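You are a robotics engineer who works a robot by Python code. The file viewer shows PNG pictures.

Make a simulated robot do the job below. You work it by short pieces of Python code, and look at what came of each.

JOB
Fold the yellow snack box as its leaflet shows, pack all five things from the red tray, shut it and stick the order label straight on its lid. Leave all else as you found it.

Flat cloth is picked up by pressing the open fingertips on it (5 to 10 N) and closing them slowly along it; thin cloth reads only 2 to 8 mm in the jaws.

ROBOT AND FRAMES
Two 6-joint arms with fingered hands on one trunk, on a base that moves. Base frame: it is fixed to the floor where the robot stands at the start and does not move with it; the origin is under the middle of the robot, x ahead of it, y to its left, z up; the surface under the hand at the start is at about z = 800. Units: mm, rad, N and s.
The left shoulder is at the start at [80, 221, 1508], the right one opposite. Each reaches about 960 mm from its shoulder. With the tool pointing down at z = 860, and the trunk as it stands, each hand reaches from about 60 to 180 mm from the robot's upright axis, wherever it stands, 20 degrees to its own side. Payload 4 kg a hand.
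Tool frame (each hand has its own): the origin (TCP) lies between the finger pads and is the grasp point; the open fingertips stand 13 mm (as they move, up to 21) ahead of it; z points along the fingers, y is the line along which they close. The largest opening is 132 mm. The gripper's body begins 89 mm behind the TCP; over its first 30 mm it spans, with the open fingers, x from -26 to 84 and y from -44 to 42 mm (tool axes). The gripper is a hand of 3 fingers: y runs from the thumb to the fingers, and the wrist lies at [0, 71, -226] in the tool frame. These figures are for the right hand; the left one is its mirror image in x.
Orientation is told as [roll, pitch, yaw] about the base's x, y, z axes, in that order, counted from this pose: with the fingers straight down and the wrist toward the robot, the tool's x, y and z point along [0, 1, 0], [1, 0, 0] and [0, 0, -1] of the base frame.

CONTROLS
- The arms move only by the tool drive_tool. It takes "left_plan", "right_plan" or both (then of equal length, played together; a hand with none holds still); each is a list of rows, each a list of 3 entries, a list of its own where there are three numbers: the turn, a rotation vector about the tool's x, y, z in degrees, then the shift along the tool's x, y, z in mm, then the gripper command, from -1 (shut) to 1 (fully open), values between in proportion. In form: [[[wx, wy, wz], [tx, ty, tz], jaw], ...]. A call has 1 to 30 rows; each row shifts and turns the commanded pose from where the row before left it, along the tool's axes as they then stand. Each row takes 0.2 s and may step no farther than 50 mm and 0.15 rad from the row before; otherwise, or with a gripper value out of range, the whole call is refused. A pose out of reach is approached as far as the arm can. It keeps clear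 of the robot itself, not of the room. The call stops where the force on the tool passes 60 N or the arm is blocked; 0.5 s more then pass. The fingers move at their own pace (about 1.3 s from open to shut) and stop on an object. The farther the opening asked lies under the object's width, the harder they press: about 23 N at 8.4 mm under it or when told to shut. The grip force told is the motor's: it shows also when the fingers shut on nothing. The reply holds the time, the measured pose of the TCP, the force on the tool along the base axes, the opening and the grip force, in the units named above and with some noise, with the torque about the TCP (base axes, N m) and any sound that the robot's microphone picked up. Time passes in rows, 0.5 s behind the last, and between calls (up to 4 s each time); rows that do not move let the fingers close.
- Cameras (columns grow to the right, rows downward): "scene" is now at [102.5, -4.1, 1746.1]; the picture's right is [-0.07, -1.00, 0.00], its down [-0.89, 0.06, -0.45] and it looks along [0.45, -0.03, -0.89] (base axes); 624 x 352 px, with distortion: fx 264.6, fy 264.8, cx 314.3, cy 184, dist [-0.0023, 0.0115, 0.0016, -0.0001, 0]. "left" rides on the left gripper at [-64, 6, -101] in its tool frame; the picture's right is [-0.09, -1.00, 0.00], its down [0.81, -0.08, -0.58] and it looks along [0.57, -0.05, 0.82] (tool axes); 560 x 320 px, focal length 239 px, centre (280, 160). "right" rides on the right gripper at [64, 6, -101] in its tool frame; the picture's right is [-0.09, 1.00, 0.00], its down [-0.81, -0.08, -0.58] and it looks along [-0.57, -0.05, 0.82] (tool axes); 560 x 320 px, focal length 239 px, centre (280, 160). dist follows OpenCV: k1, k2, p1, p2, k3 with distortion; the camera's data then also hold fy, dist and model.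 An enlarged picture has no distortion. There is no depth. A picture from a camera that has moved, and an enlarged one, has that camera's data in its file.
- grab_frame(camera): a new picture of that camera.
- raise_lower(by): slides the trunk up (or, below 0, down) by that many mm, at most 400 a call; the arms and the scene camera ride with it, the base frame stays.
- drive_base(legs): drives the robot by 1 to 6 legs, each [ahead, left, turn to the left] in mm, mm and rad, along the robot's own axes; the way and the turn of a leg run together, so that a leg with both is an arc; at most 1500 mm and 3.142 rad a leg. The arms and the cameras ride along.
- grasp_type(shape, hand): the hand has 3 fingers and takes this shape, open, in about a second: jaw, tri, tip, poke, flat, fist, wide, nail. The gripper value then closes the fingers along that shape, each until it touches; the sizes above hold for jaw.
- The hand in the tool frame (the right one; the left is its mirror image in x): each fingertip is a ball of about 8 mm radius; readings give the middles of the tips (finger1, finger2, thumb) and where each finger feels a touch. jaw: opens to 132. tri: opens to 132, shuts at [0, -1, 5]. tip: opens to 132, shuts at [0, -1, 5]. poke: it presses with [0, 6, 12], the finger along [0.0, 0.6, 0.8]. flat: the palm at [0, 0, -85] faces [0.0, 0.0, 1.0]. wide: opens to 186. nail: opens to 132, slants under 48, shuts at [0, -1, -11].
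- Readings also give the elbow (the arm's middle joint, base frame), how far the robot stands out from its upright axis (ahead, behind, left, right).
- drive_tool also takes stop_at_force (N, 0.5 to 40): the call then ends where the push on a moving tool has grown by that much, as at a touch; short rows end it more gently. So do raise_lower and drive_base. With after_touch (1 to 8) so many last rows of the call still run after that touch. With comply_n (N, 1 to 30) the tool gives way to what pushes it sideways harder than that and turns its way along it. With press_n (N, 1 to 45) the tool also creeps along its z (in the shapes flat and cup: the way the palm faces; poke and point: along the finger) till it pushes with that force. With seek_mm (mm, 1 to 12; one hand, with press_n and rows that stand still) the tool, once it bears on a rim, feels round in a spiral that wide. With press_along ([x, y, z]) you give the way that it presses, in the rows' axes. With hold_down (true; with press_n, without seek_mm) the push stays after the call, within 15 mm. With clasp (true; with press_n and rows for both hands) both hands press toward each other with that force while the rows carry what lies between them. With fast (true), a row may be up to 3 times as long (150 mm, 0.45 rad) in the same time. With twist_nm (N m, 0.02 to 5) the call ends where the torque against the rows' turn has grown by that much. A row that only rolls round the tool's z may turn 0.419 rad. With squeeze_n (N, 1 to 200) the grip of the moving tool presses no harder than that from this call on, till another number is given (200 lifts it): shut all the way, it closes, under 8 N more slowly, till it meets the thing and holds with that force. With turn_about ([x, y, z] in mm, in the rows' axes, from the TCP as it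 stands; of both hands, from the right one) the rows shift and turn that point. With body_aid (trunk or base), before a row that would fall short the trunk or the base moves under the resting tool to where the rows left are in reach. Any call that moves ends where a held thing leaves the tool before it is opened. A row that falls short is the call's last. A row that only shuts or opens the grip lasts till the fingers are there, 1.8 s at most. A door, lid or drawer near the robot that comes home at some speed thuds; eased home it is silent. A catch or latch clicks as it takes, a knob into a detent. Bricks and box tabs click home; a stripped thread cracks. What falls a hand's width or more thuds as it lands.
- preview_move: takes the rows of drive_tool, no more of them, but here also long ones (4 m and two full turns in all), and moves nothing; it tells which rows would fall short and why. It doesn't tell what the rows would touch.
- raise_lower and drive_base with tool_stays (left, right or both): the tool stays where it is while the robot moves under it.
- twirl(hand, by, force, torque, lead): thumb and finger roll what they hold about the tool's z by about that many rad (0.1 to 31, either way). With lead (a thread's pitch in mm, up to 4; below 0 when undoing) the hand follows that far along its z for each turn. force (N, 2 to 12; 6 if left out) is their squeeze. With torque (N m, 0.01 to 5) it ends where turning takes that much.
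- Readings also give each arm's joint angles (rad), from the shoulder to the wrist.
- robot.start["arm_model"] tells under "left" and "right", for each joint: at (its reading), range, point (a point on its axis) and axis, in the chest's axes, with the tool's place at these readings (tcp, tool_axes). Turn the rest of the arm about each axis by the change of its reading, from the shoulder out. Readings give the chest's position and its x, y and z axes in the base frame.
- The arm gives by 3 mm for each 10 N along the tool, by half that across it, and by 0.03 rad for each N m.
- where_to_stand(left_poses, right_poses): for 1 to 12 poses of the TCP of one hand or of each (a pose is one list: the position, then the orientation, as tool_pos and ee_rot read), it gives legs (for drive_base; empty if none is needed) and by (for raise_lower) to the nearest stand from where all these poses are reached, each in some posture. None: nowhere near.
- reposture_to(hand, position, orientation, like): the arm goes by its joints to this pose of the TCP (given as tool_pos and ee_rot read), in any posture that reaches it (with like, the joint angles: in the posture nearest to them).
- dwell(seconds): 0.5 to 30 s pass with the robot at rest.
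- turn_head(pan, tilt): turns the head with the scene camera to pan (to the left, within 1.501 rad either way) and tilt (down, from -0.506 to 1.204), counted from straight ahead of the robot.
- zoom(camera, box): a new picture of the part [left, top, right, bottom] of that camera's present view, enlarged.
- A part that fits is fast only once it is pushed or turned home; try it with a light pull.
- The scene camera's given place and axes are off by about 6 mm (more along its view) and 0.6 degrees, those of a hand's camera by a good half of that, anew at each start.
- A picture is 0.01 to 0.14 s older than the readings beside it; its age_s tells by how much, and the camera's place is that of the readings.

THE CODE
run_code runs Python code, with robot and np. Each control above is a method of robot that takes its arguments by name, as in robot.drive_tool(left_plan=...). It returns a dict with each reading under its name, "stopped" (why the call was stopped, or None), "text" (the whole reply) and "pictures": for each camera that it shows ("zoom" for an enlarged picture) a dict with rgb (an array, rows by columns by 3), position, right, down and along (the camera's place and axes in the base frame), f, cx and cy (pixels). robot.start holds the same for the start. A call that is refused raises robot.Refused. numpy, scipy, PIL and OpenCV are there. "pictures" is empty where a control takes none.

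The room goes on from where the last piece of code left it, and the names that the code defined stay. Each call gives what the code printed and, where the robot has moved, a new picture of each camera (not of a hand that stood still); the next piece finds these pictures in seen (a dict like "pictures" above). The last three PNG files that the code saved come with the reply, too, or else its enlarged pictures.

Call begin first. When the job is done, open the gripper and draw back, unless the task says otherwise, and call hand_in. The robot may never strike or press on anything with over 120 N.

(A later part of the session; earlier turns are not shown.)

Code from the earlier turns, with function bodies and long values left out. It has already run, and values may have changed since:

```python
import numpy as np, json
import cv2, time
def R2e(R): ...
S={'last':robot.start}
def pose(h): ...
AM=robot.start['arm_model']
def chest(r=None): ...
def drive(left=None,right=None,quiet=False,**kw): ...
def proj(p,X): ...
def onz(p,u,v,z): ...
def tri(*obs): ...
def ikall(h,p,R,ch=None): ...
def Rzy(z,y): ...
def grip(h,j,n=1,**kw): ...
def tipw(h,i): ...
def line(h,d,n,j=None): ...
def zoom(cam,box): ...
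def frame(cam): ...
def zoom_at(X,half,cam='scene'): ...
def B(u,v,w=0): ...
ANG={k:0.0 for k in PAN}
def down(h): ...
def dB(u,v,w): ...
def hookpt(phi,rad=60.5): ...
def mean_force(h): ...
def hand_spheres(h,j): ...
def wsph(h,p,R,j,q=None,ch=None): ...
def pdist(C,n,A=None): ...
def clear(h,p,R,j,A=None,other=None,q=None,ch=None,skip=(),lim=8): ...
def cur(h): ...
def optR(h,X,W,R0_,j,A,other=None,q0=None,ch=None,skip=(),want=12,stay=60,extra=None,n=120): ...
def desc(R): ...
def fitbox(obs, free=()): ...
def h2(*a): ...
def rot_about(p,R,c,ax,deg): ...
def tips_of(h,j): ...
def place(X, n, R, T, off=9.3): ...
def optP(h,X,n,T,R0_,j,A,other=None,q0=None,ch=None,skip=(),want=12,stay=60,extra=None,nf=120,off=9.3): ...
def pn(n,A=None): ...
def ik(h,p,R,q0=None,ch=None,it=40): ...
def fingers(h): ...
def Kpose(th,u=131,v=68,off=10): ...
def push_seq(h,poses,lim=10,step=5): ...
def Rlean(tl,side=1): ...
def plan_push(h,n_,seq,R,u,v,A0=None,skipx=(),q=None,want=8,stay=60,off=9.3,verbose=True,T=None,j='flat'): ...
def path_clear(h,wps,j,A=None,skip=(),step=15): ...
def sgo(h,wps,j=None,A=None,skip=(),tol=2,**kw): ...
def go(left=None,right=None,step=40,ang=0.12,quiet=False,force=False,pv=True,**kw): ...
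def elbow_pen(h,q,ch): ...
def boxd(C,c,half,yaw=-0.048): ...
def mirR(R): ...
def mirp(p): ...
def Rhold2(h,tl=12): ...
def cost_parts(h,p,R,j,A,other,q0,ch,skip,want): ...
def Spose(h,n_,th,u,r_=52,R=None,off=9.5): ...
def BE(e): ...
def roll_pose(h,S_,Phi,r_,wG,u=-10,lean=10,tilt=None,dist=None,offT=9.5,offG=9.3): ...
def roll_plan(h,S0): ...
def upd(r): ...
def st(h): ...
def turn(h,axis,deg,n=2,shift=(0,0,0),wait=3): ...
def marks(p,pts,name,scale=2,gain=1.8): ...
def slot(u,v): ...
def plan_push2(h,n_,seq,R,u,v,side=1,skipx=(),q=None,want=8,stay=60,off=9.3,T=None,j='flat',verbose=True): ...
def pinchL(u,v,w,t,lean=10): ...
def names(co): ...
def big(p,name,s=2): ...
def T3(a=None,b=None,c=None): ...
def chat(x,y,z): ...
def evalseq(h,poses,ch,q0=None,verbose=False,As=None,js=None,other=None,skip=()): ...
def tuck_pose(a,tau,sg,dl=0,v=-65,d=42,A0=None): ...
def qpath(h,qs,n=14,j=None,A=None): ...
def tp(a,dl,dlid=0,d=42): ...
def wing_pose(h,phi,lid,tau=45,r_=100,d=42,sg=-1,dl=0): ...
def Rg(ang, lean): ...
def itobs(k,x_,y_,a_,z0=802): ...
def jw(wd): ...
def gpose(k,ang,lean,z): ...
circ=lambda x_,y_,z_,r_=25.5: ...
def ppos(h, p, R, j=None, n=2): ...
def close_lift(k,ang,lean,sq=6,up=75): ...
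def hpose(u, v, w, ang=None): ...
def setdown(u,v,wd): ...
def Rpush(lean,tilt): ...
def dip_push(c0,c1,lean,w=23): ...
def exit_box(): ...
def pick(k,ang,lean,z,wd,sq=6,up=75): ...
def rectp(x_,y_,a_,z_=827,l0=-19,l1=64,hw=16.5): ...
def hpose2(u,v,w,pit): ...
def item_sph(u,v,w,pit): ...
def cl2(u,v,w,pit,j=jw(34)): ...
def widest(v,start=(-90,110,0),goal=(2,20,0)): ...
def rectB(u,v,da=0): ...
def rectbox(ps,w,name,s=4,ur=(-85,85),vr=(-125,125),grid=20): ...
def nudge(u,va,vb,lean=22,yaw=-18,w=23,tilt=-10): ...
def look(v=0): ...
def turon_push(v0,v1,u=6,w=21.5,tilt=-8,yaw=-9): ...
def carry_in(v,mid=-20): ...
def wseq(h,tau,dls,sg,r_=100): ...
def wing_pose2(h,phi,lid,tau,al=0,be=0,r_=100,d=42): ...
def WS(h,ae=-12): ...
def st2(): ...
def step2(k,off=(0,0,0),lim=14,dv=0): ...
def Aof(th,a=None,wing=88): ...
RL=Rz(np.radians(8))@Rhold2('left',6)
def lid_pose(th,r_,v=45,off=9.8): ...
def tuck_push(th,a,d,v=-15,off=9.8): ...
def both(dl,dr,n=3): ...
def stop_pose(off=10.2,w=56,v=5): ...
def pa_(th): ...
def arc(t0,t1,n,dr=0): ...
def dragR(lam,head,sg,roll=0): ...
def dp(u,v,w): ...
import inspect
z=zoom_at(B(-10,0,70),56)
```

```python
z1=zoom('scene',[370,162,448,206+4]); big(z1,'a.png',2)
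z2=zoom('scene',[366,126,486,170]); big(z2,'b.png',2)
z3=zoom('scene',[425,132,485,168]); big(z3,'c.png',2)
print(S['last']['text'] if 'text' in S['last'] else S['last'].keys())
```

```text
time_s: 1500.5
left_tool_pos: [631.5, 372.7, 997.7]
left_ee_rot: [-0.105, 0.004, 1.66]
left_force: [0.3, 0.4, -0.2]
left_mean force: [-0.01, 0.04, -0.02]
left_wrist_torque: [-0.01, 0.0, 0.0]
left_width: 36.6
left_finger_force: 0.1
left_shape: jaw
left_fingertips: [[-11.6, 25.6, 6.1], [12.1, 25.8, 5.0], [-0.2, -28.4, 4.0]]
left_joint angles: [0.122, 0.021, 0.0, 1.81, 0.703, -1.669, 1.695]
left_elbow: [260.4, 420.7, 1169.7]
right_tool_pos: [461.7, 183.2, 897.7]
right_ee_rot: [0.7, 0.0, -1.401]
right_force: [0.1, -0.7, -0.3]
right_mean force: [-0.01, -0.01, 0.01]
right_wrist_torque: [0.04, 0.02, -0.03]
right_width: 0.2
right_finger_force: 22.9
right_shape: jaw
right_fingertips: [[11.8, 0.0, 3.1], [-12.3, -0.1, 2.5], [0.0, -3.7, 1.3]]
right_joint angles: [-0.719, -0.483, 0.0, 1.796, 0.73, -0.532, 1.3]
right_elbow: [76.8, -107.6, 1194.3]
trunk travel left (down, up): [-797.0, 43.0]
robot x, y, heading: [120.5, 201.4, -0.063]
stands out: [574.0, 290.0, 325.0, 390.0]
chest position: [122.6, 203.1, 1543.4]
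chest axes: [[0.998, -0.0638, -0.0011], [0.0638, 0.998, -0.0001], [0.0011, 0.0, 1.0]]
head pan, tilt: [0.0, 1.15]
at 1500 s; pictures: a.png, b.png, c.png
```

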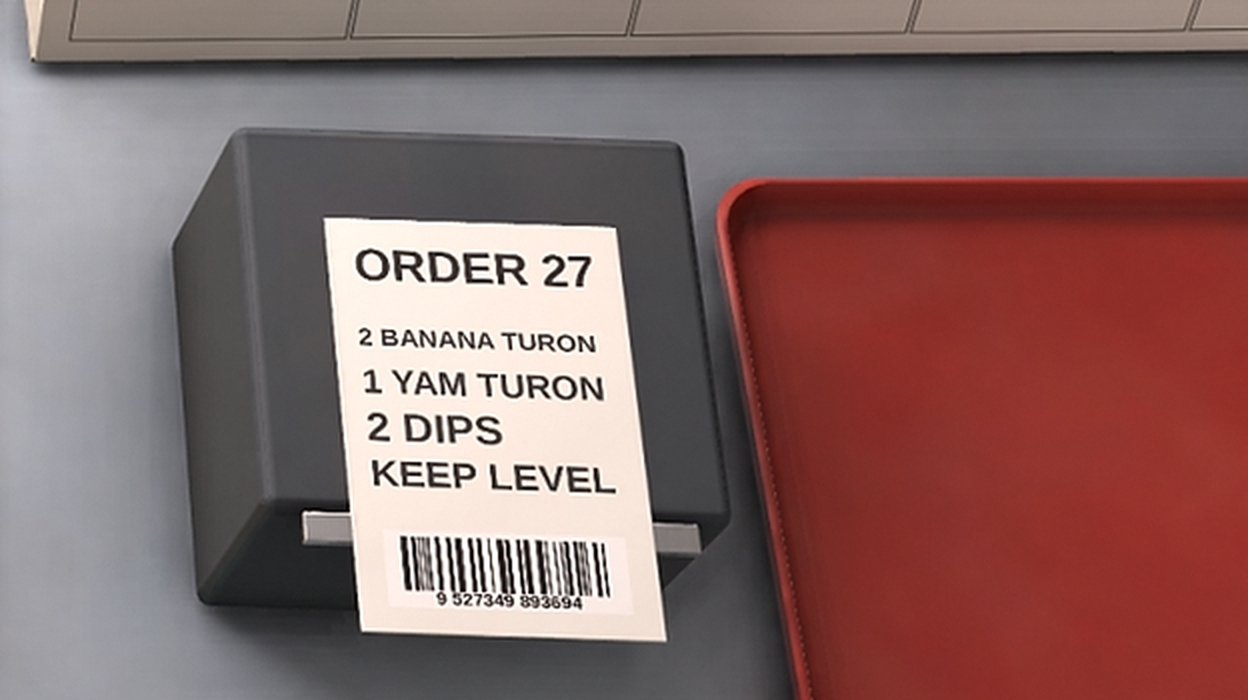

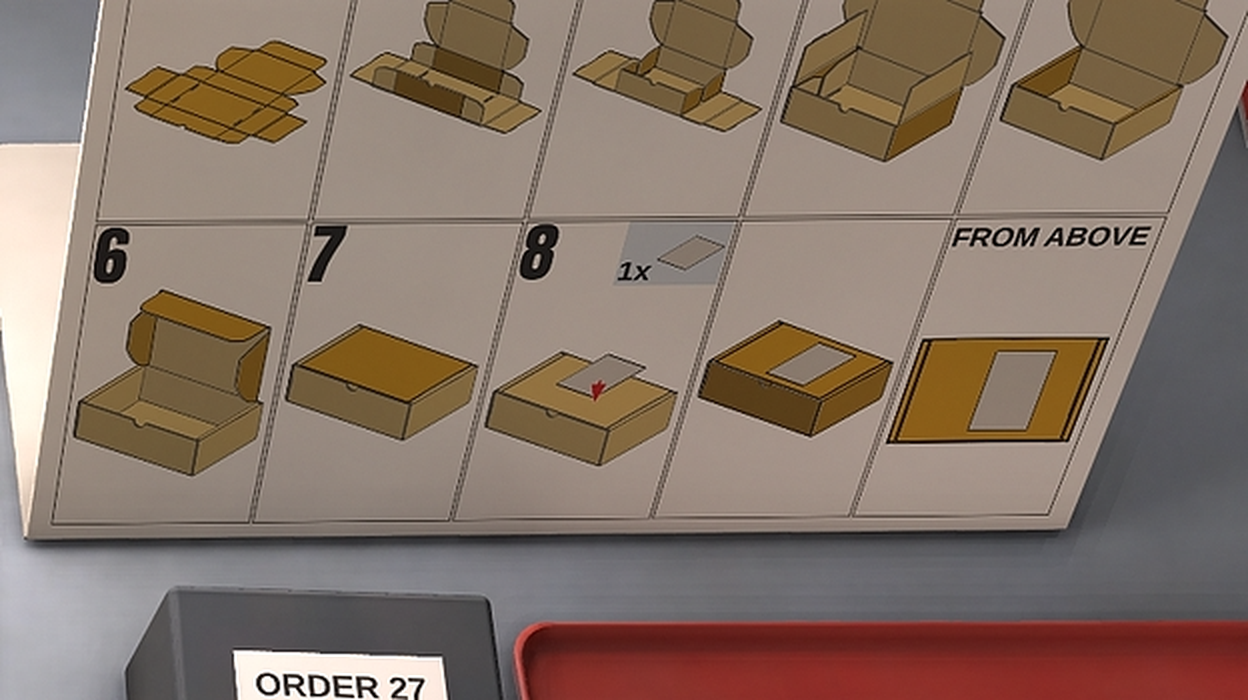

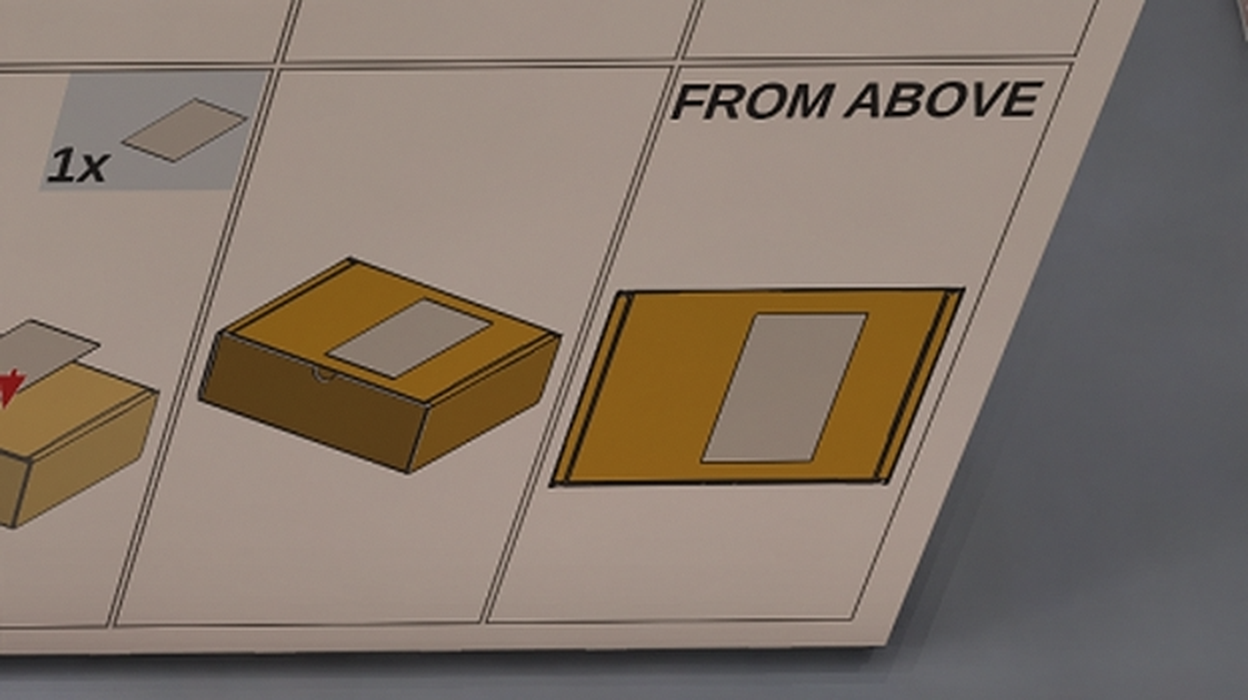

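```python
print([j['range'] for j in AM['right']['joints']] if 'joints' in AM['right'] else AM['right'])
H=cv2.getPerspectiveTransform(np.float32([(619,291),(965,288),(888,483),(551,487)]),np.float32([(74.5,116),(74.5,-116),(-74.5,-116),(-74.5,116)]))
print(cv2.perspectiveTransform(np.float32([[(756,314),(868,313),(811,461),(701,462)]]),H))
```

```text
{'at': [-0.07487, 0.94161, 0.0, 0.38589, 0.05323, -2.02161, 0.08046], 'range': [[-1.8675, 1.8675], [-1.15192, 2.16421], [0.0, 0.0], [0.03491, 2.56563], [-2.86234, 2.86234], [-2.00713, 2.00713], [-3.00197, 3.00197]], 'point': [[73.8, -221.1, 104.0], [74.2, -221.0, 0.4], [165.1, -214.2, -65.4], [399.5, -196.7, -188.3], [496.6, -189.4, -251.1], [721.9, -172.5, -306.3], [677.2, -172.5, -360.2]], 'axis': [[0.0039, 0.0001, -1.0], [0.0747, -0.9972, 0.0002], [0.0, 0.0, 0.0], [0.0747, -0.9972, 0.0002], [0.9688, 0.0726, -0.2371], [0.0621, -0.9967, -0.0515], [-0.6381, 0.0, -0.7699]], 'slides': [False, False, False, False, False, False, False], 'tcp': [652.5, -172.5, -532.3], 'tool_axes': [[-0.0001, 1.0, 0.0001], [1.0, 0.0001, 0.0061], [0.0061, 0.0001, -1.0]], '_p': array([[ 7.380e+01, -2.211e+02,  1.040e+02],
       [ 7.420e+01, -2.210e+02,  4.000e-01],
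       [ 1.651e+02, -2.142e+02, -6.540e+01],
       [ 3.995e+02, -1.967e+02, -1.883e+02],
       [ 4.966e+02, -1.894e+02, -2.511e+02],
       [ 7.219e+02, -1.725e+02, -3.063e+02],
       [ 6.772e+02, -1.725e+02, -3.602e+02]]), '_a': array([[ 3.89997032e-03,  9.99992390e-05, -9.99992390e-01],
       [ 7.47004493e-02, -9.97205998e-01,  2.00001203e-04],
       [ 0.00000000e+00,  0.00000000e+00,  0.00000000e+00],
       [ 7.47004493e-02, -9.97205998e-01,  2.00001203e-04],
       [ 9.68770642e-01,  7.25978000e-02, -2.37092815e-01],
       [ 6.21024981e-02, -9.96740095e-01, -5.15020717e-02],
       [-6.38126285e-01,  0.00000000e+00, -7.69931714e-01]]), '_K': [array([[ 0.00000000e+00,  9.99992390e-01,  9.99992390e-05],
       [-9.99992390e-01,  0.00000000e+00, -3.89997032e-03],
       [-9.99992390e-05,  3.89997032e-03,  0.00000000e+00]]), array([[ 0.00000000e+00, -2.00001203e-04, -9.97205998e-01],
       [ 2.00001203e-04,  0.00000000e+00, -7.47004493e-02],
       [ 9.97205998e-01,  7.47004493e-02,  0.00000000e+00]]), array([[ 0., -0.,  0.],
       [ 0.,  0., -0.],
       [-0.,  0.,  0.]]), array([[ 0.00000000e+00, -2.00001203e-04, -9.97205998e-01],
       [ 2.00001203e-04,  0.00000000e+00, -7.47004493e-02],
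       [ 9.97205998e-01,  7.47004493e-02,  0.00000000e+00]]), array([[ 0.        ,  0.23709282,  0.0725978 ],
       [-0.23709282,  0.        , -0.96877064],
       [-0.0725978 ,  0.96877064,  0.        ]]), array([[ 0.        ,  0.05150207, -0.99674009],
       [-0.05150207,  0.        , -0.0621025 ],
       [ 0.99674009,  0.0621025 ,  0.        ]]), array([[ 0.        ,  0.76993171,  0.        ],
       [-0.76993171,  0.        ,  0.63812628],
       [-0.        , -0.63812628,  0.        ]])], '_K2': [array([[-9.99984790e-01,  3.89994064e-07, -3.89994064e-03],
       [ 3.89994064e-07, -9.99999990e-01, -9.99984780e-05],
       [-3.89994064e-03, -9.99984780e-05, -1.52197684e-05]]), array([[-9.94419843e-01, -7.44917361e-02,  1.49401797e-05],
       [-7.44917361e-02, -5.58019713e-03, -1.99442399e-04],
       [ 1.49401797e-05, -1.99442399e-04, -9.99999960e-01]]), array([[0., 0., 0.],
       [0., 0., 0.],
       [0., 0., 0.]]), array([[-9.94419843e-01, -7.44917361e-02,  1.49401797e-05],
       [-7.44917361e-02, -5.58019713e-03, -1.99442399e-04],
       [ 1.49401797e-05, -1.99442399e-04, -9.99999960e-01]]), array([[-0.06148344,  0.07033062, -0.22968856],
       [ 0.07033062, -0.99472956, -0.01721242],
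       [-0.22968856, -0.01721242, -0.943787  ]]), array([[-0.99614328, -0.06190005, -0.00319841],
       [-0.06190005, -0.00650918,  0.05133418],
       [-0.00319841,  0.05133418, -0.99734754]]), array([[-0.59279484,  0.        ,  0.49131366],
       [ 0.        , -1.        ,  0.        ],
       [ 0.49131366,  0.        , -0.40720516]])], '_t': array([ 652.5, -172.5, -532.3]), '_R': array([[-1.00303130e-04,  9.99981391e-01,  6.09988145e-03],
       [ 9.99999990e-01,  9.96931471e-05,  1.00303130e-04],
       [ 9.96931471e-05,  6.09989145e-03, -9.99981391e-01]]), '_rg': array([[-1.8675 ,  1.8675 ],
       [-1.15192,  2.16421],
       [ 0.     ,  0.     ],
       [ 0.03491,  2.56563],
       [-2.86234,  2.86234],
       [-2.00713,  2.00713],
       [-3.00197,  3.00197]])}
[[[ 56.455456  18.48658 ]
  [ 56.44376  -56.929905]
  [-56.503704 -56.683147]
  [-56.2973    18.941526]]]
at 1500 s; pictures: none, as the robot has not moved
```

```python
def Rlab(yaw,pitch,up=1):
    f=np.array([np.cos(yaw),np.sin(yaw),0]); a=np.radians(pitch)
    return Rzy(f*np.cos(a)+[0,0,-np.sin(a)],up*(f*np.sin(a)+[0,0,np.cos(a)]))
GP=np.array([517.5,-156.1,878.3])
for up in (1,-1):
  for bx in (20,120):
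    for by in (200,60,-80):
      for cz in (1540,1400,1250,1150):
        ch=chat(bx,by,cz); qs=ikall('right',GP,Rlab(-0.1,0,up),ch)
        print(up,bx,by,cz,[(np.round(q,2).tolist(),round(elbow_pen('right',q,ch))) for q in qs][:2])
```

```text
1 20 200 1540 [([0.43, -0.18, 0.0, 1.19, 1.06, -0.34, -1.3], 0), ([0.43, -0.18, 0.0, 1.19, -2.08, 0.34, 1.85], 0)]
1 20 200 1400 [([0.43, -0.36, 0.0, 1.78, 0.5, -0.65, -0.67], 0)]
1 20 200 1250 [([0.42, -0.37, 0.0, 2.23, 0.34, -1.05, -0.43], 1)]
1 20 200 1150 [([0.42, -0.27, 0.0, 2.46, 0.3, -1.37, -0.32], 0)]
1 20 60 1540 [([-0.2, -0.25, 0.0, 1.24, -0.93, -0.23, 1.08], 0)]
1 20 60 1400 [([-0.2, -0.43, 0.0, 1.83, -0.34, -0.57, 0.44], 0)]
1 20 60 1250 [([-0.2, -0.45, 0.0, 2.28, -0.22, -0.99, 0.27], 0)]
1 20 60 1150 [([-0.2, -0.35, 0.0, 2.52, -0.19, -1.33, 0.2], 0)]
1 20 -80 1540 [([-0.74, -0.1, 0.0, 1.11, -1.13, -0.64, 1.61], 0), ([-0.74, -0.1, 0.0, 1.11, 2.01, 0.64, -1.53], 0)]
1 20 -80 1400 [([-0.74, -0.28, 0.0, 1.72, -0.75, -0.9, 1.1], 0)]
1 20 -80 1250 [([-0.74, -0.28, 0.0, 2.17, -0.6, -1.25, 0.78], 0)]
1 20 -80 1150 [([-0.74, -0.17, 0.0, 2.39, -0.57, -1.52, 0.6], 0)]
1 120 200 1540 [([0.73, -0.37, 0.0, 1.33, 1.21, -0.55, -1.65], 744), ([0.73, -0.37, 0.0, 1.33, -1.94, 0.55, 1.5], 740)]
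1 120 200 1400 [([0.73, -0.57, 0.0, 1.91, 0.78, -0.77, -1.11], 5186)]
1 120 200 1250 [([0.73, -0.62, 0.0, 2.38, 0.58, -1.09, -0.79], 7070)]
1 120 200 1150 []
1 120 60 1540 [([-0.32, -0.47, 0.0, 1.38, 1.83, 0.28, -1.6], 71), ([-0.32, -0.47, 0.0, 1.38, -1.31, -0.28, 1.54], 71)]
1 120 60 1400 [([-0.32, -0.67, 0.0, 1.95, -0.58, -0.51, 0.75], 72)]
1 120 60 1250 [([-0.32, -0.76, 0.0, 2.43, -0.36, -0.87, 0.47], 74)]
1 120 60 1150 []
1 120 -80 1540 [([-1.06, -0.27, 0.0, 1.26, 2.04, 0.87, -1.34], 0), ([-1.06, -0.27, 0.0, 1.26, -1.1, -0.87, 1.8], 0)]
1 120 -80 1400 [([-1.06, -0.45, 0.0, 1.84, -0.87, -1.1, 1.4], 0)]
1 120 -80 1250 [([-1.06, -0.48, 0.0, 2.3, -0.76, -1.39, 1.07], 0)]
1 120 -80 1150 [([-1.06, -0.38, 0.0, 2.55, -0.75, -1.64, 0.83], 0)]
-1 20 200 1540 []
-1 20 200 1400 [([0.43, -0.18, 0.0, 1.18, -0.31, 1.32, -2.81], 0)]
-1 20 200 1250 [([0.43, -0.36, 0.0, 1.81, -0.38, 0.89, -2.64], 0), ([0.43, -0.36, 0.0, 1.81, 2.76, -0.89, 0.5], 0)]
-1 20 200 1150 [([0.43, -0.39, 0.0, 2.12, -0.51, 0.64, -2.46], 9), ([0.43, -0.39, 0.0, 2.12, 2.63, -0.64, 0.68], 9)]
-1 20 60 1540 []
-1 20 60 1400 [([-0.2, -0.24, 0.0, 1.23, 0.19, 1.3, 2.94], 0)]
-1 20 60 1250 [([-0.2, -0.43, 0.0, 1.86, 0.24, 0.87, 2.83], 0)]
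-1 20 60 1150 [([-0.2, -0.46, 0.0, 2.17, 0.33, 0.6, 2.72], 0), ([-0.2, -0.46, 0.0, 2.17, -2.82, -0.6, -0.43], 0)]
-1 20 -80 1540 []
-1 20 -80 1400 [([-0.74, -0.1, 0.0, 1.1, 0.57, 1.46, 2.5], 0), ([-0.74, -0.1, 0.0, 1.1, -2.57, -1.46, -0.64], 0)]
-1 20 -80 1250 [([-0.74, -0.28, 0.0, 1.75, 0.66, 1.07, 2.22], 0), ([-0.74, -0.28, 0.0, 1.75, -2.48, -1.07, -0.92], 0)]
-1 20 -80 1150 [([-0.74, -0.3, 0.0, 2.06, -2.35, -0.86, -1.15], 0), ([-0.74, -0.3, 0.0, 2.06, 0.8, 0.86, 1.99], 0)]
-1 120 200 1540 []
-1 120 200 1400 [([0.73, -0.37, 0.0, 1.32, -0.52, 1.47, -2.59], 704), ([0.73, -0.37, 0.0, 1.32, 2.62, -1.47, 0.55], 703)]
-1 120 200 1250 [([0.73, -0.57, 0.0, 1.94, -0.58, 1.11, -2.37], 5417), ([0.73, -0.57, 0.0, 1.94, 2.56, -1.11, 0.78], 5418)]
-1 120 200 1150 [([0.73, -0.62, 0.0, 2.26, 2.46, -0.89, 0.96], 7149), ([0.73, -0.62, 0.0, 2.26, -0.68, 0.89, -2.18], 7145)]
-1 120 60 1540 []
-1 120 60 1400 [([-0.32, -0.46, 0.0, 1.37, 0.28, 1.4, 2.86], 71), ([-0.33, -0.46, 0.0, 1.37, -2.86, -1.4, -0.29], 71)]
-1 120 60 1250 [([-0.32, -0.68, 0.0, 1.98, 0.32, 1.02, 2.73], 73), ([-0.32, -0.68, 0.0, 1.98, -2.82, -1.02, -0.41], 72)]
-1 120 60 1150 [([-0.32, -0.75, 0.0, 2.31, 0.39, 0.78, 2.62], 74), ([-0.32, -0.75, 0.0, 2.31, -2.75, -0.78, -0.52], 73)]
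-1 120 -80 1540 []
-1 120 -80 1400 [([-1.06, -0.27, 0.0, 1.25, 0.76, 1.64, 2.3], 0), ([-1.06, -0.27, 0.0, 1.25, -2.39, -1.64, -0.84], 0)]
-1 120 -80 1250 [([-1.06, -0.46, 0.0, 1.87, 0.78, 1.32, 2.0], 0), ([-1.06, -0.46, 0.0, 1.87, -2.36, -1.32, -1.14], 0)]
-1 120 -80 1150 [([-1.06, -0.49, 0.0, 2.19, -2.28, -1.13, -1.36], 0), ([-1.06, -0.49, 0.0, 2.19, 0.86, 1.13, 1.79], 0)]
at 1500 s; pictures: none, as the robot has not moved
```

```python
def RgL(ang,lean):
    a=np.radians(ang); xh=np.array([np.cos(a),np.sin(a),0]); y=np.array([-np.sin(a),np.cos(a),0]); l=np.radians(lean)
    return Rzy(xh*np.sin(l)+np.array([0,0,-np.cos(l)]),y)
print(np.round(RgL(5,6),2))
for bx,by in ((60,130),(60,200),(60,270),(110,200),(110,270),(110,330)):
  for cz in (1420,1350,1280):
    ch=chat(bx,by,cz); out=[]
    for pit,w in ((0,150),(22,110)):
        qs=ikall('right',B(-45,-19,w),Rlab(0,pit),ch); out.append([(np.round(q[[0,3,4,5,6]],2).tolist(),round(elbow_pen('right',q,ch))) for q in qs][:1])
    for R_ in (RgL(0,6),RgL(-50,25)):
        qs=ikall('left',B(45,-19,86),R_,ch); out.append([(np.round(q[[0,3,4,5,6]],2).tolist(),round(elbow_pen('left',q,ch))) for q in qs][:1])
    print(bx,by,cz,*out)
```

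```text
[[-0.99 -0.09  0.1 ]
 [-0.09  1.    0.01]
 [-0.1   0.   -0.99]]
60 130 1420 [([-0.93, 1.78, -0.72, -1.09, 1.04], 0)] [([-0.84, 1.82, -0.34, -1.38, 0.78], 0)] [([-0.2, 1.5, 0.65, -1.5, 1.85], 0)] [([-0.09, 1.42, 0.82, -1.86, 0.89], 0)]
60 130 1350 [([-0.93, 1.97, -0.66, -1.24, 0.9], 0)] [([-0.84, 1.99, -0.33, -1.57, 0.71], 0)] [([-0.2, 1.65, 0.65, -1.65, 1.96], 0)] [([-0.09, 1.59, 0.87, -1.99, 1.04], 0)]
60 130 1280 [([-0.93, 2.14, -0.63, -1.41, 0.76], 0)] [([-0.84, 2.14, -0.34, -1.77, 0.64], 0)] [([-0.2, 1.76, 0.66, -1.8, 2.07], 0)] []
60 200 1420 [([-0.77, 1.89, -0.64, -0.97, 0.9], 0)] [([-0.67, 1.93, -0.28, -1.33, 0.62], 0)] [([-0.33, 1.4, 0.61, -1.4, 1.93], 0)] [([-0.23, 1.35, 0.81, -1.75, 0.97], 0)]
60 200 1350 [([-0.76, 2.09, -0.57, -1.14, 0.76], 0)] [([-0.67, 2.11, -0.27, -1.53, 0.57], 0)] [([-0.33, 1.56, 0.6, -1.56, 2.04], 0)] [([-0.23, 1.52, 0.85, -1.88, 1.11], 0)]
60 200 1280 [([-0.76, 2.26, -0.53, -1.32, 0.64], 0)] [([-0.67, 2.26, -0.27, -1.74, 0.51], 0)] [([-0.33, 1.67, 0.61, -1.7, 2.14], 0)] [([-0.23, 1.65, 0.9, -1.99, 1.26], 0)]
60 270 1420 [([-0.53, 1.97, -0.49, -0.82, 0.67], 0)] [([-0.46, 2.01, -0.19, -1.26, 0.41], 0)] [([-0.45, 1.27, 0.57, -1.3, 2.01], 0)] [([-0.36, 1.24, 0.81, -1.63, 1.03], 0)]
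60 270 1350 [([-0.53, 2.17, -0.42, -1.0, 0.55], 0)] [([-0.46, 2.19, -0.18, -1.47, 0.37], 0)] [([-0.45, 1.43, 0.55, -1.46, 2.11], 0)] [([-0.36, 1.42, 0.82, -1.76, 1.17], 0)]
60 270 1280 [([-0.53, 2.35, -0.38, -1.2, 0.46], 0)] [([-0.46, 2.35, -0.18, -1.69, 0.33], 0)] [([-0.45, 1.54, 0.55, -1.61, 2.2], 0)] [([-0.36, 1.55, 0.86, -1.88, 1.31], 0)]
110 200 1420 [([-0.9, 1.96, -0.72, -1.04, 1.05], 0)] [([-0.78, 2.02, -0.32, -1.34, 0.73], 0)] [([-0.37, 1.58, 0.59, -1.42, 2.0], 0)] [([-0.26, 1.54, 0.82, -1.76, 1.03], 0)]
110 200 1350 [([-0.9, 2.17, -0.66, -1.19, 0.9], 0)] [([-0.78, 2.2, -0.31, -1.54, 0.67], 0)] [([-0.37, 1.73, 0.58, -1.58, 2.11], 0)] [([-0.26, 1.7, 0.86, -1.89, 1.18], 0)]
110 200 1280 [([-0.9, 2.34, -0.62, -1.37, 0.76], 0)] [([-0.78, 2.36, -0.32, -1.76, 0.6], 0)] [([-0.37, 1.84, 0.59, -1.74, 2.21], 0)] []
110 270 1420 [([-0.65, 2.04, -0.6, -0.84, 0.84], 0)] [([-0.55, 2.1, -0.23, -1.25, 0.51], 0)] [([-0.5, 1.46, 0.54, -1.32, 2.09], 0)] [([-0.4, 1.44, 0.81, -1.64, 1.1], 0)]
110 270 1350 [([-0.65, 2.25, -0.52, -1.01, 0.7], 0)] [([-0.55, 2.29, -0.22, -1.45, 0.46], 0)] [([-0.5, 1.61, 0.53, -1.49, 2.18], 0)] [([-0.4, 1.6, 0.83, -1.78, 1.24], 0)]
110 270 1280 [([-0.65, 2.44, -0.47, -1.21, 0.58], 0)] [([-0.54, 2.45, -0.22, -1.68, 0.41], 0)] [([-0.5, 1.72, 0.53, -1.64, 2.27], 0)] [([-0.4, 1.73, 0.86, -1.9, 1.39], 0)]
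110 330 1420 [([-0.34, 2.07, -0.34, -0.67, 0.45], 0)] [([-0.28, 2.13, -0.11, -1.18, 0.24], 0)] [([-0.6, 1.31, 0.51, -1.23, 2.14], 0)] [([-0.5, 1.31, 0.79, -1.54, 1.14], 0)]
110 330 1350 [([-0.34, 2.29, -0.28, -0.85, 0.37], 0)] [([-0.28, 2.33, -0.1, -1.39, 0.21], 0)] [([-0.59, 1.47, 0.49, -1.4, 2.24], 0)] [([-0.5, 1.49, 0.8, -1.68, 1.28], 0)]
110 330 1280 [([-0.34, 2.48, -0.24, -1.07, 0.3], 0)] [([-0.28, 2.5, -0.1, -1.63, 0.19], 0)] [([-0.59, 1.58, 0.48, -1.56, 2.32], 0)] [([-0.5, 1.61, 0.82, -1.8, 1.41], 0)]
at 1500 s; pictures: none, as the robot has not moved
```

```python
sgo('left',[(B(20,215,125),RL)],step=25,quiet=True)
r=upd(robot.drive_base(legs=[[-55,-75,0]],tool_stays='both')); print(r['stopped'], r['robot x, y, heading'])
r=upd(robot.raise_lower(by=-175,tool_stays='both')); print(r['stopped'], r['chest position']); st2()
for h in ('left','right'): print(np.round(S['last'][h+'_joint angles'],2))
RG=Rlab(-0.1,0); fl=RG[:,2]
for d in (0,50,90):
    print(d,[(np.round(q,2).tolist(),round(elbow_pen('right',q,None))) for q in ikall('right',GP-fl*d,RG,chest())])
```

```text
None [62.4, 129.6, -0.064]
None [64.2, 132.8, 1372.4]
   l [ 20.3 213.7 123.7] F [-0.3 -0.4 -0. ] w 36.6   r [-138.1   12.    96.5] F [0.2 0.1 0.2] w 0.2
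[ 0.3   0.25  0.    1.83  0.78 -1.96  1.74]
[-0.79 -0.27  0.    2.16  0.34 -1.01  1.82]
0 [([0.18, -0.54, 0.0, 1.98, 0.2, -0.58, -0.26], 0)]
50 [([0.23, -0.67, 0.0, 2.04, 0.3, -0.52, -0.39], 48)]
90 [([0.33, -0.77, 0.0, 2.07, 0.48, -0.5, -0.62], 1765)]
at 1508 s; pictures: scene, left
```

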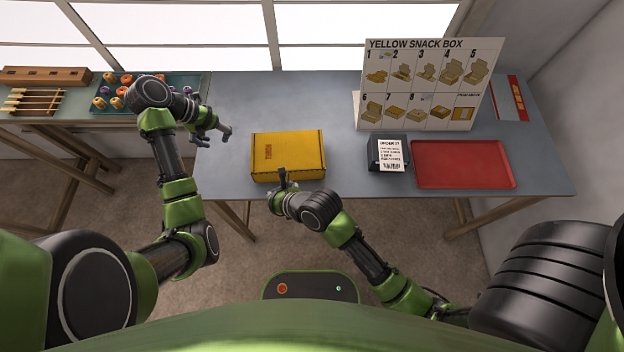

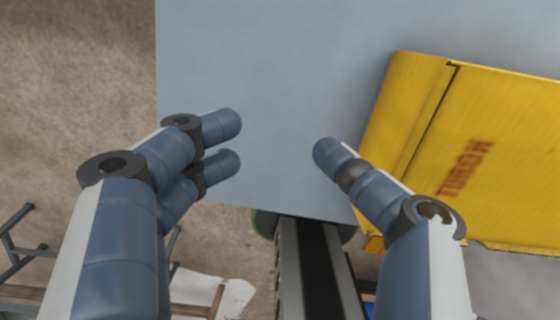

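```python
sgo('left',[(B(50,225,135),RL)],step=25,quiet=True) if False else None
r=upd(robot.drive_base(legs=[[-45,0,0]])); print(r['stopped'], r['robot x, y, heading'])
r=upd(robot.raise_lower(by=-25)); print(r['stopped'], r['chest position']); st2()
pre=(GP-fl*60,RG)
qs=ikall('right',pre[0],RG,chest()); print([np.round(q,2) for q in qs])
W,w=qpath('right',[qs[0]],j=-0.55); print(w); print([np.round(x[0]) for x in W])
```

```text
None [15.5, 136.2, -0.061]
None [19.8, 135.7, 1349.1]
   l [-23.  215.9  99.4] F [ 0.4 -0.1 -0.4] w 36.6   r [-180.9   15.4   73.5] F [ 0.  -0.2  0.1] w 0.2
[array([ 0.18, -0.6 ,  0.  ,  2.08,  0.19, -0.62, -0.25])]
{'F': (9.7, 'ttip'), 'lid': (17.3, 'ttip'), 'tuck': (19.9, 'ttip'), 'eFR': (9.9, 'ttip'), 'dR': (23.6, 'ttip'), 'SR': (11.2, 'ttip'), 'TR': (14.7, 'ttip'), 'IR': (16.3, 'ttip'), 'disp': (38.6, 'ftip'), 'label': (12.5, 'ttip'), 'table': (28.5, 't0')}
[array([450., 149., 875.]), array([474., 110., 878.]), array([492.,  72., 881.]), array([504.,  35., 885.]), array([510.,  -1., 888.]), array([512., -34., 891.]), array([508., -64., 892.]), array([501., -90., 892.]), array([ 491., -114.,  890.]), array([ 478., -134.,  886.]), array([ 463., -151.,  879.])]
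at 1511 s; pictures: scene, right, left
```

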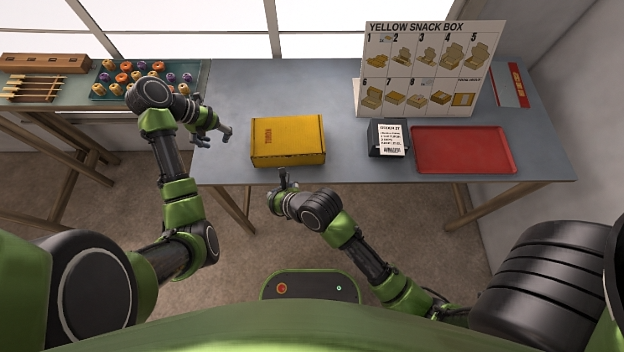

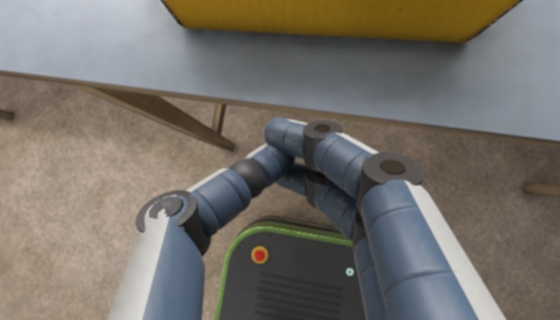

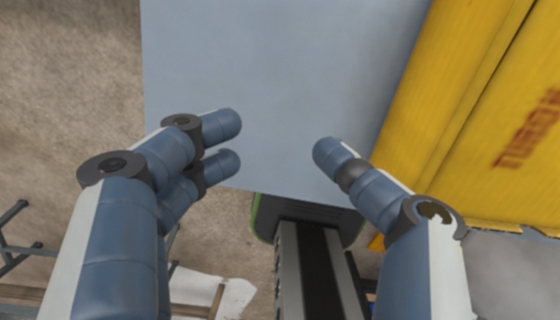

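```python
W2=[(np.array([min(p_[0],455),p_[1],p_[2]+10]),R_) for p_,R_ in W[:-1]]+[(pre[0],RG,-0.55)]
print(path_clear('right',W2,-0.55))
sgo('right',W2,j=-0.55,step=40,quiet=True); ppos('right',pre[0],RG); print(np.round(pose('right')[0],1), np.round(S['last']['right_joint angles'],2), S['last']['right_fingertips'])
pA=frame('right'); big(pA,'r.png'); zA=zoom_at(GP+fl*30,90,'right'); big(zA,'z.png',2)
```

```text
{}
[ 457.2 -148.5  878.8] [ 0.16 -0.61  0.    2.09  0.17 -0.61 -0.22] [[11.8, 24.1, 5.6], [-11.4, 22.7, 5.3], [0.1, -23.9, 3.7]]
at 1518 s; pictures: scene, right, r.png, z.png
```

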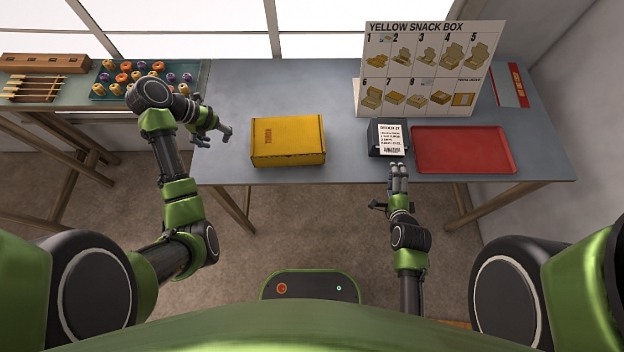

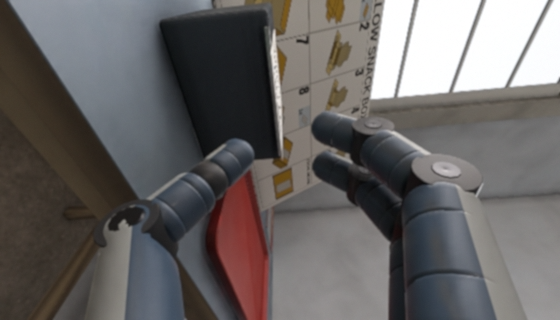

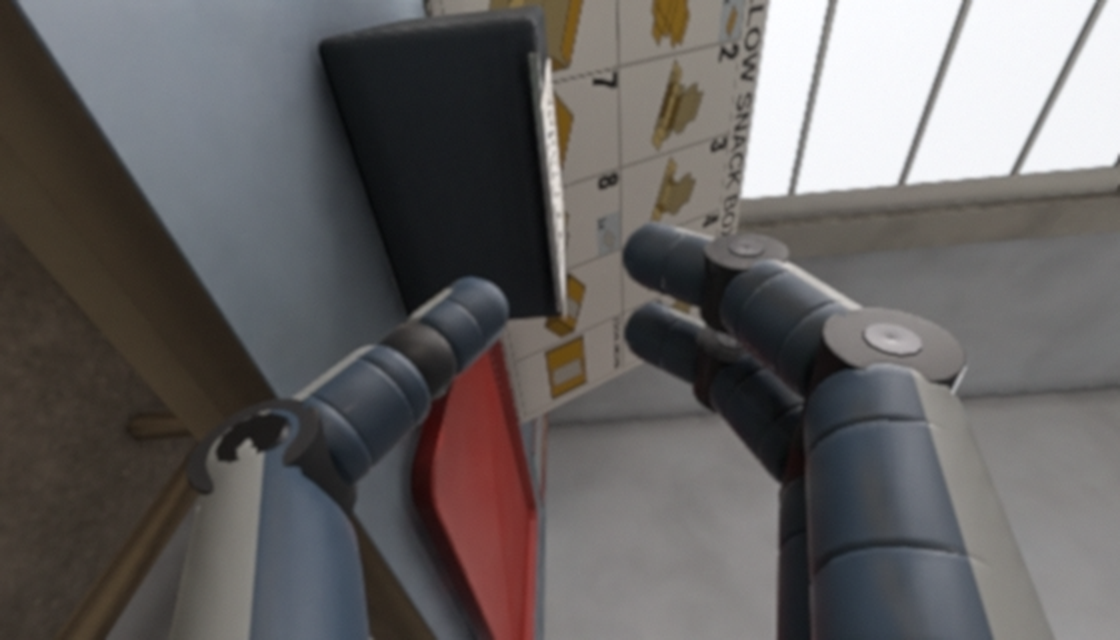

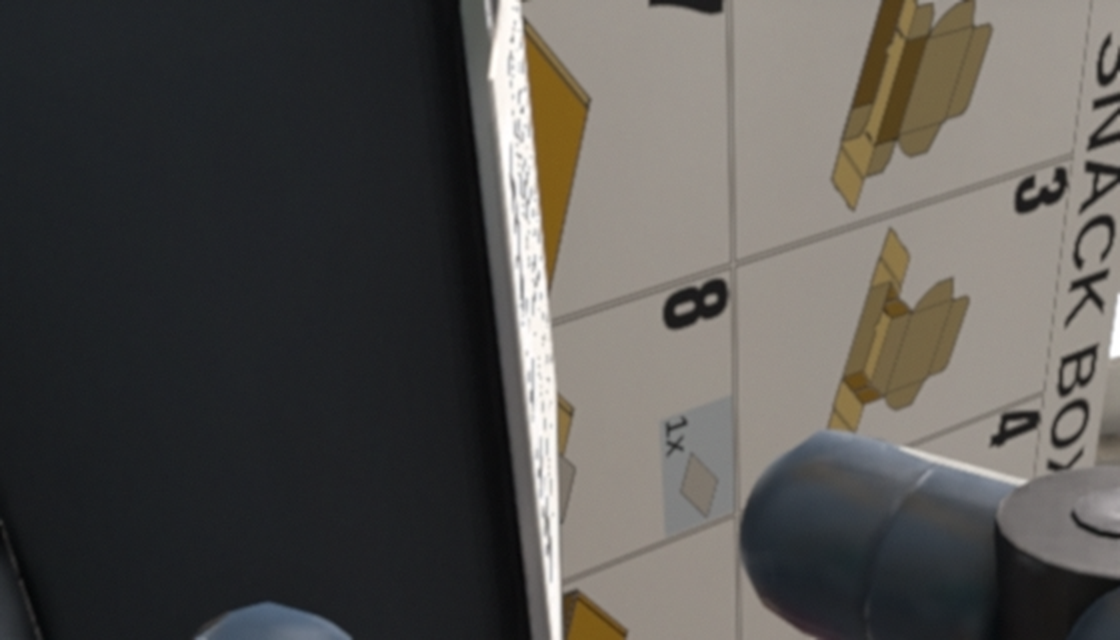

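```python
zA=zoom('right',[150,15,400,170]); 
zS=zoom_at(np.array([555,-160,878.]),36)
LC=np.array([[626.2,-128.6,878.3],[618.6,-204.6,878.3],[504.8,-193.2,878.3],[512.4,-117.2,878.3]])
print(np.round(proj(zA,LC)*2,1)); print(np.round(proj(zS,LC)*2,1))
big(zA,'a.png',2); big(zS,'b.png',2)
```

```text
[[572.2  55.5]
 [598.9 363. ]
 [610.  595.7]
 [568.8 154.8]]
[[393.8  39.6]
 [793.9  53.5]
 [856.9 575.5]
 [434.4 560.8]]
at 1518 s; pictures: a.png, b.png
```

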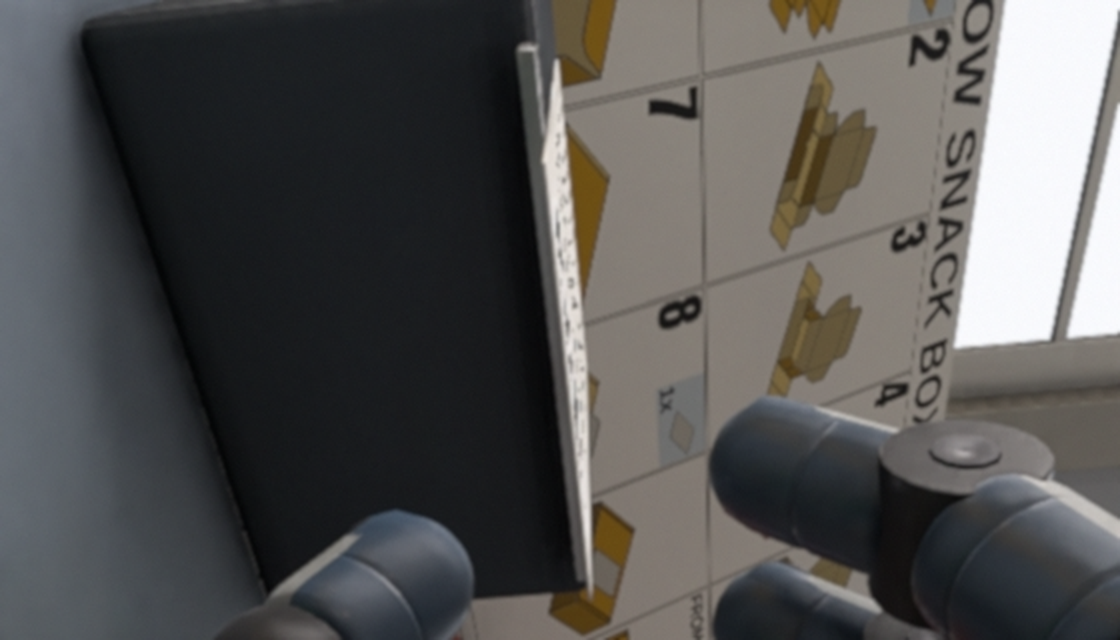

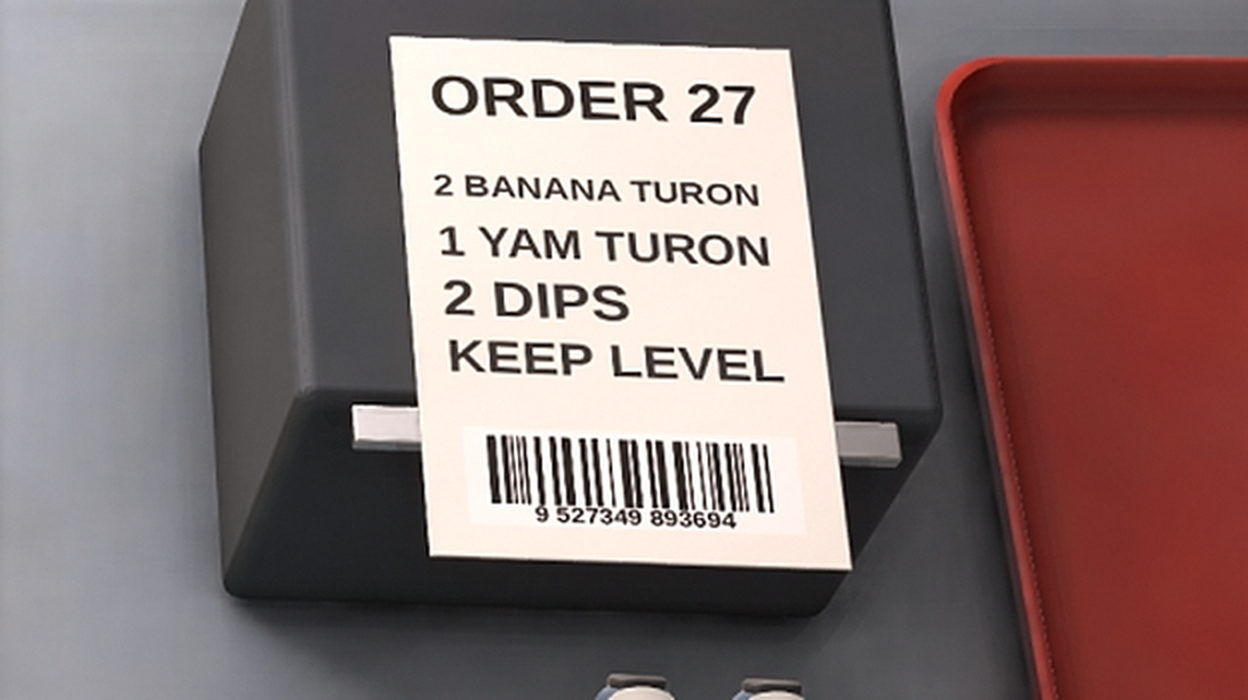

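```python
for nm,a,b in (('BL',(543,160),(430,555)),('BR',(591,598),(852,570)),('TL',(556,58),(389,36)),('bar',(524,46),(353,442))):
    X,e=tri((zA,*h2(*a)),(zS,*h2(*b))); print(nm,np.round(X,1),np.round(e,1))
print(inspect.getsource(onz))
for b in ((389,36),(790,49),(852,570),(430,555),(353,442),(900,459)): print(np.round(onz(zS,*h2(*b),876),1))
print(np.round(zA['position'],1), tipw('right') if callable(tipw) else '')
```

```text
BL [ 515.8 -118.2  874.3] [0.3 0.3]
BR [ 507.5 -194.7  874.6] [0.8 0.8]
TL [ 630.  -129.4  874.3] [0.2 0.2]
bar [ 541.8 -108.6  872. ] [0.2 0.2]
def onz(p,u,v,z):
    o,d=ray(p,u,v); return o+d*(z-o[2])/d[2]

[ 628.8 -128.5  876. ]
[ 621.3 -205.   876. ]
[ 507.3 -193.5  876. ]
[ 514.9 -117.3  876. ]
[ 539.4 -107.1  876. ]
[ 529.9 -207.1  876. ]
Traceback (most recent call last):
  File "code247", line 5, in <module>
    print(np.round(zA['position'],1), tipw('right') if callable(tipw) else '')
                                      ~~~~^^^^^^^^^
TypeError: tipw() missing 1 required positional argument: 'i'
at 1518 s; pictures: none, as the robot has not moved
```

```python
LE=np.array([511.7,-156.4,874.4]); GP=LE+fl*8.0+[0,0,0.6]
r=go(right=[(GP-fl*25,RG)],step=15,quiet=True)
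r=go(right=[(GP,RG)],step=5,quiet=True,stop_at_force=3); print(r['stopped']); ppos('right',GP,RG)
upd(robot.dwell(seconds=0.5)); print(np.round(pose('right')[0],1),np.round(GP,1),np.round(mean_force('right'),2),np.round(R2e(pose('right')[1]),3),np.round(R2e(RG),3))
z=zoom('right',[170,40,400,190]); big(z,'a.png',2); zS=zoom_at(np.array([545,-160,878.]),44); big(zS,'b.png',2)
```

```text
None
solution.py:74: UserWarning: Gimbal lock detected. Setting third angle to zero since it is not possible to uniquely determine all angles.
[ 520.9 -157.3  874.8] [ 519.7 -157.2  875. ] [-0.03  0.1  -0.27] [ 2.538 -1.571 -2.632] [-0.1   -1.571  0.   ]
at 1522 s; pictures: scene, right, a.png, b.png
```

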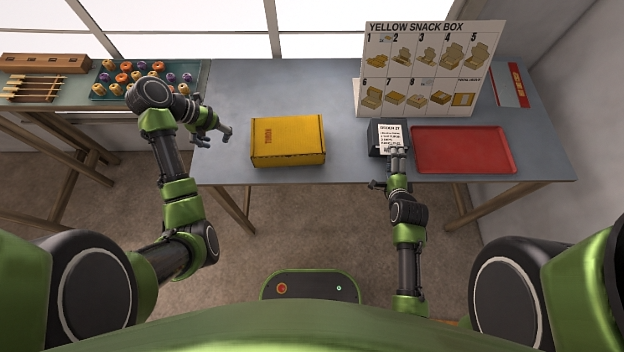

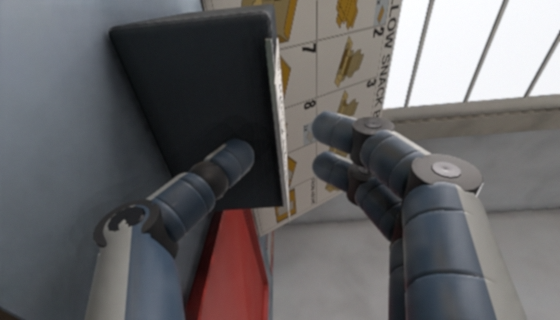

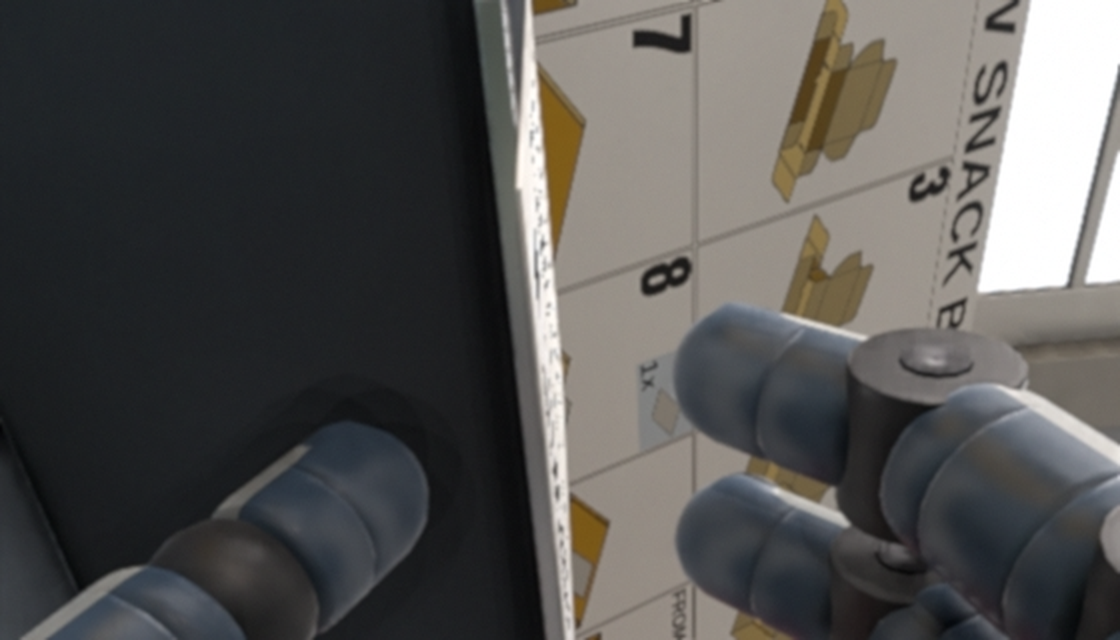

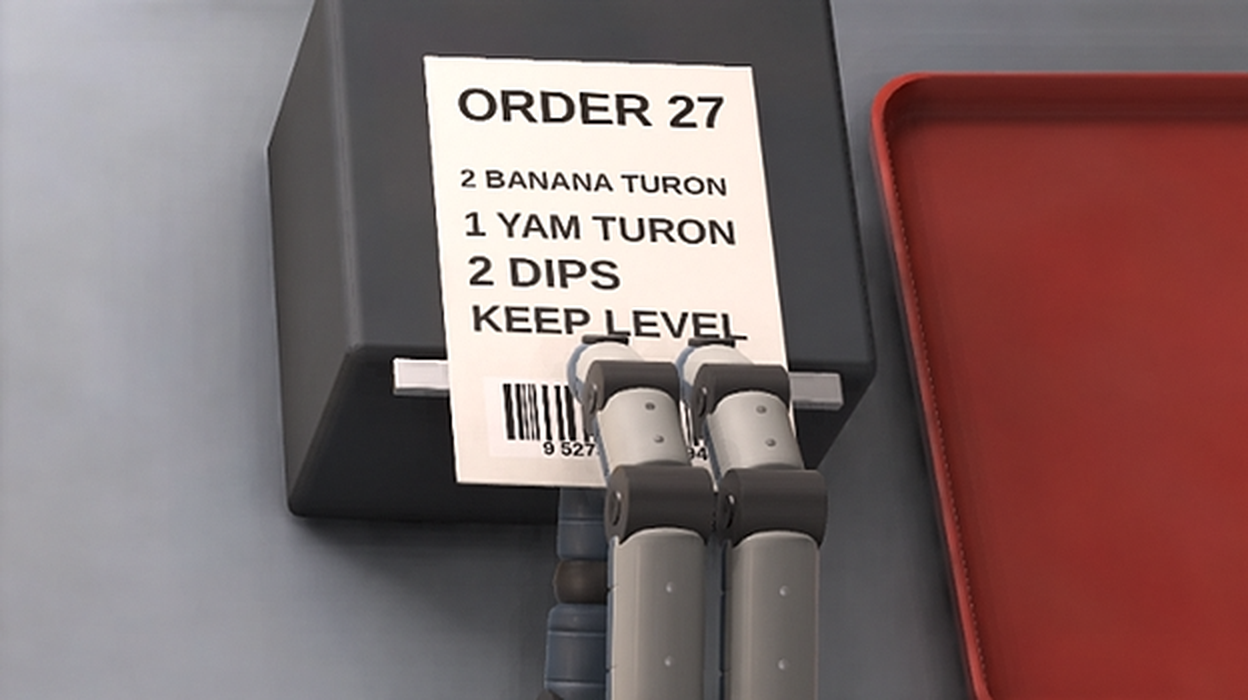

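```python
p_,R_=pose('right')
X,e=tri((z,*h2(518,188)),(zS,*h2(457,483))); print(np.round(X,1),e,np.round(R_.T@(X-p_),1))
T=np.array(S['last']['right_fingertips']); print(T, np.round(proj(z,T@R_.T+p_)*2))
grip('right',-0.85,1); upd(robot.dwell(seconds=0.5)); print(S['last']['right_fingertips'],S['last']['right_width'],np.round(mean_force('right'),2))
z=zoom('right',[230,80,350,170]); big(z,'a.png',2)
```

```text
[ 514.2 -117.5  876.1] [np.float64(0.3195169210941557), np.float64(0.31951692109413743)] [ 39.    1.3 -10.4]
[[ 11.8  24.1   5.6]
 [-11.4  22.7   5.3]
 [  0.1 -23.9   3.7]] [[745. 361.]
 [730. 529.]
 [346. 489.]]
[[12.1, 12.9, 5.7], [-11.7, 12.8, 4.6], [-0.3, -14.5, 4.3]] 10.1 [ 0.09 -0.14 -0.15]
at 1524 s; pictures: scene, right, a.png
```

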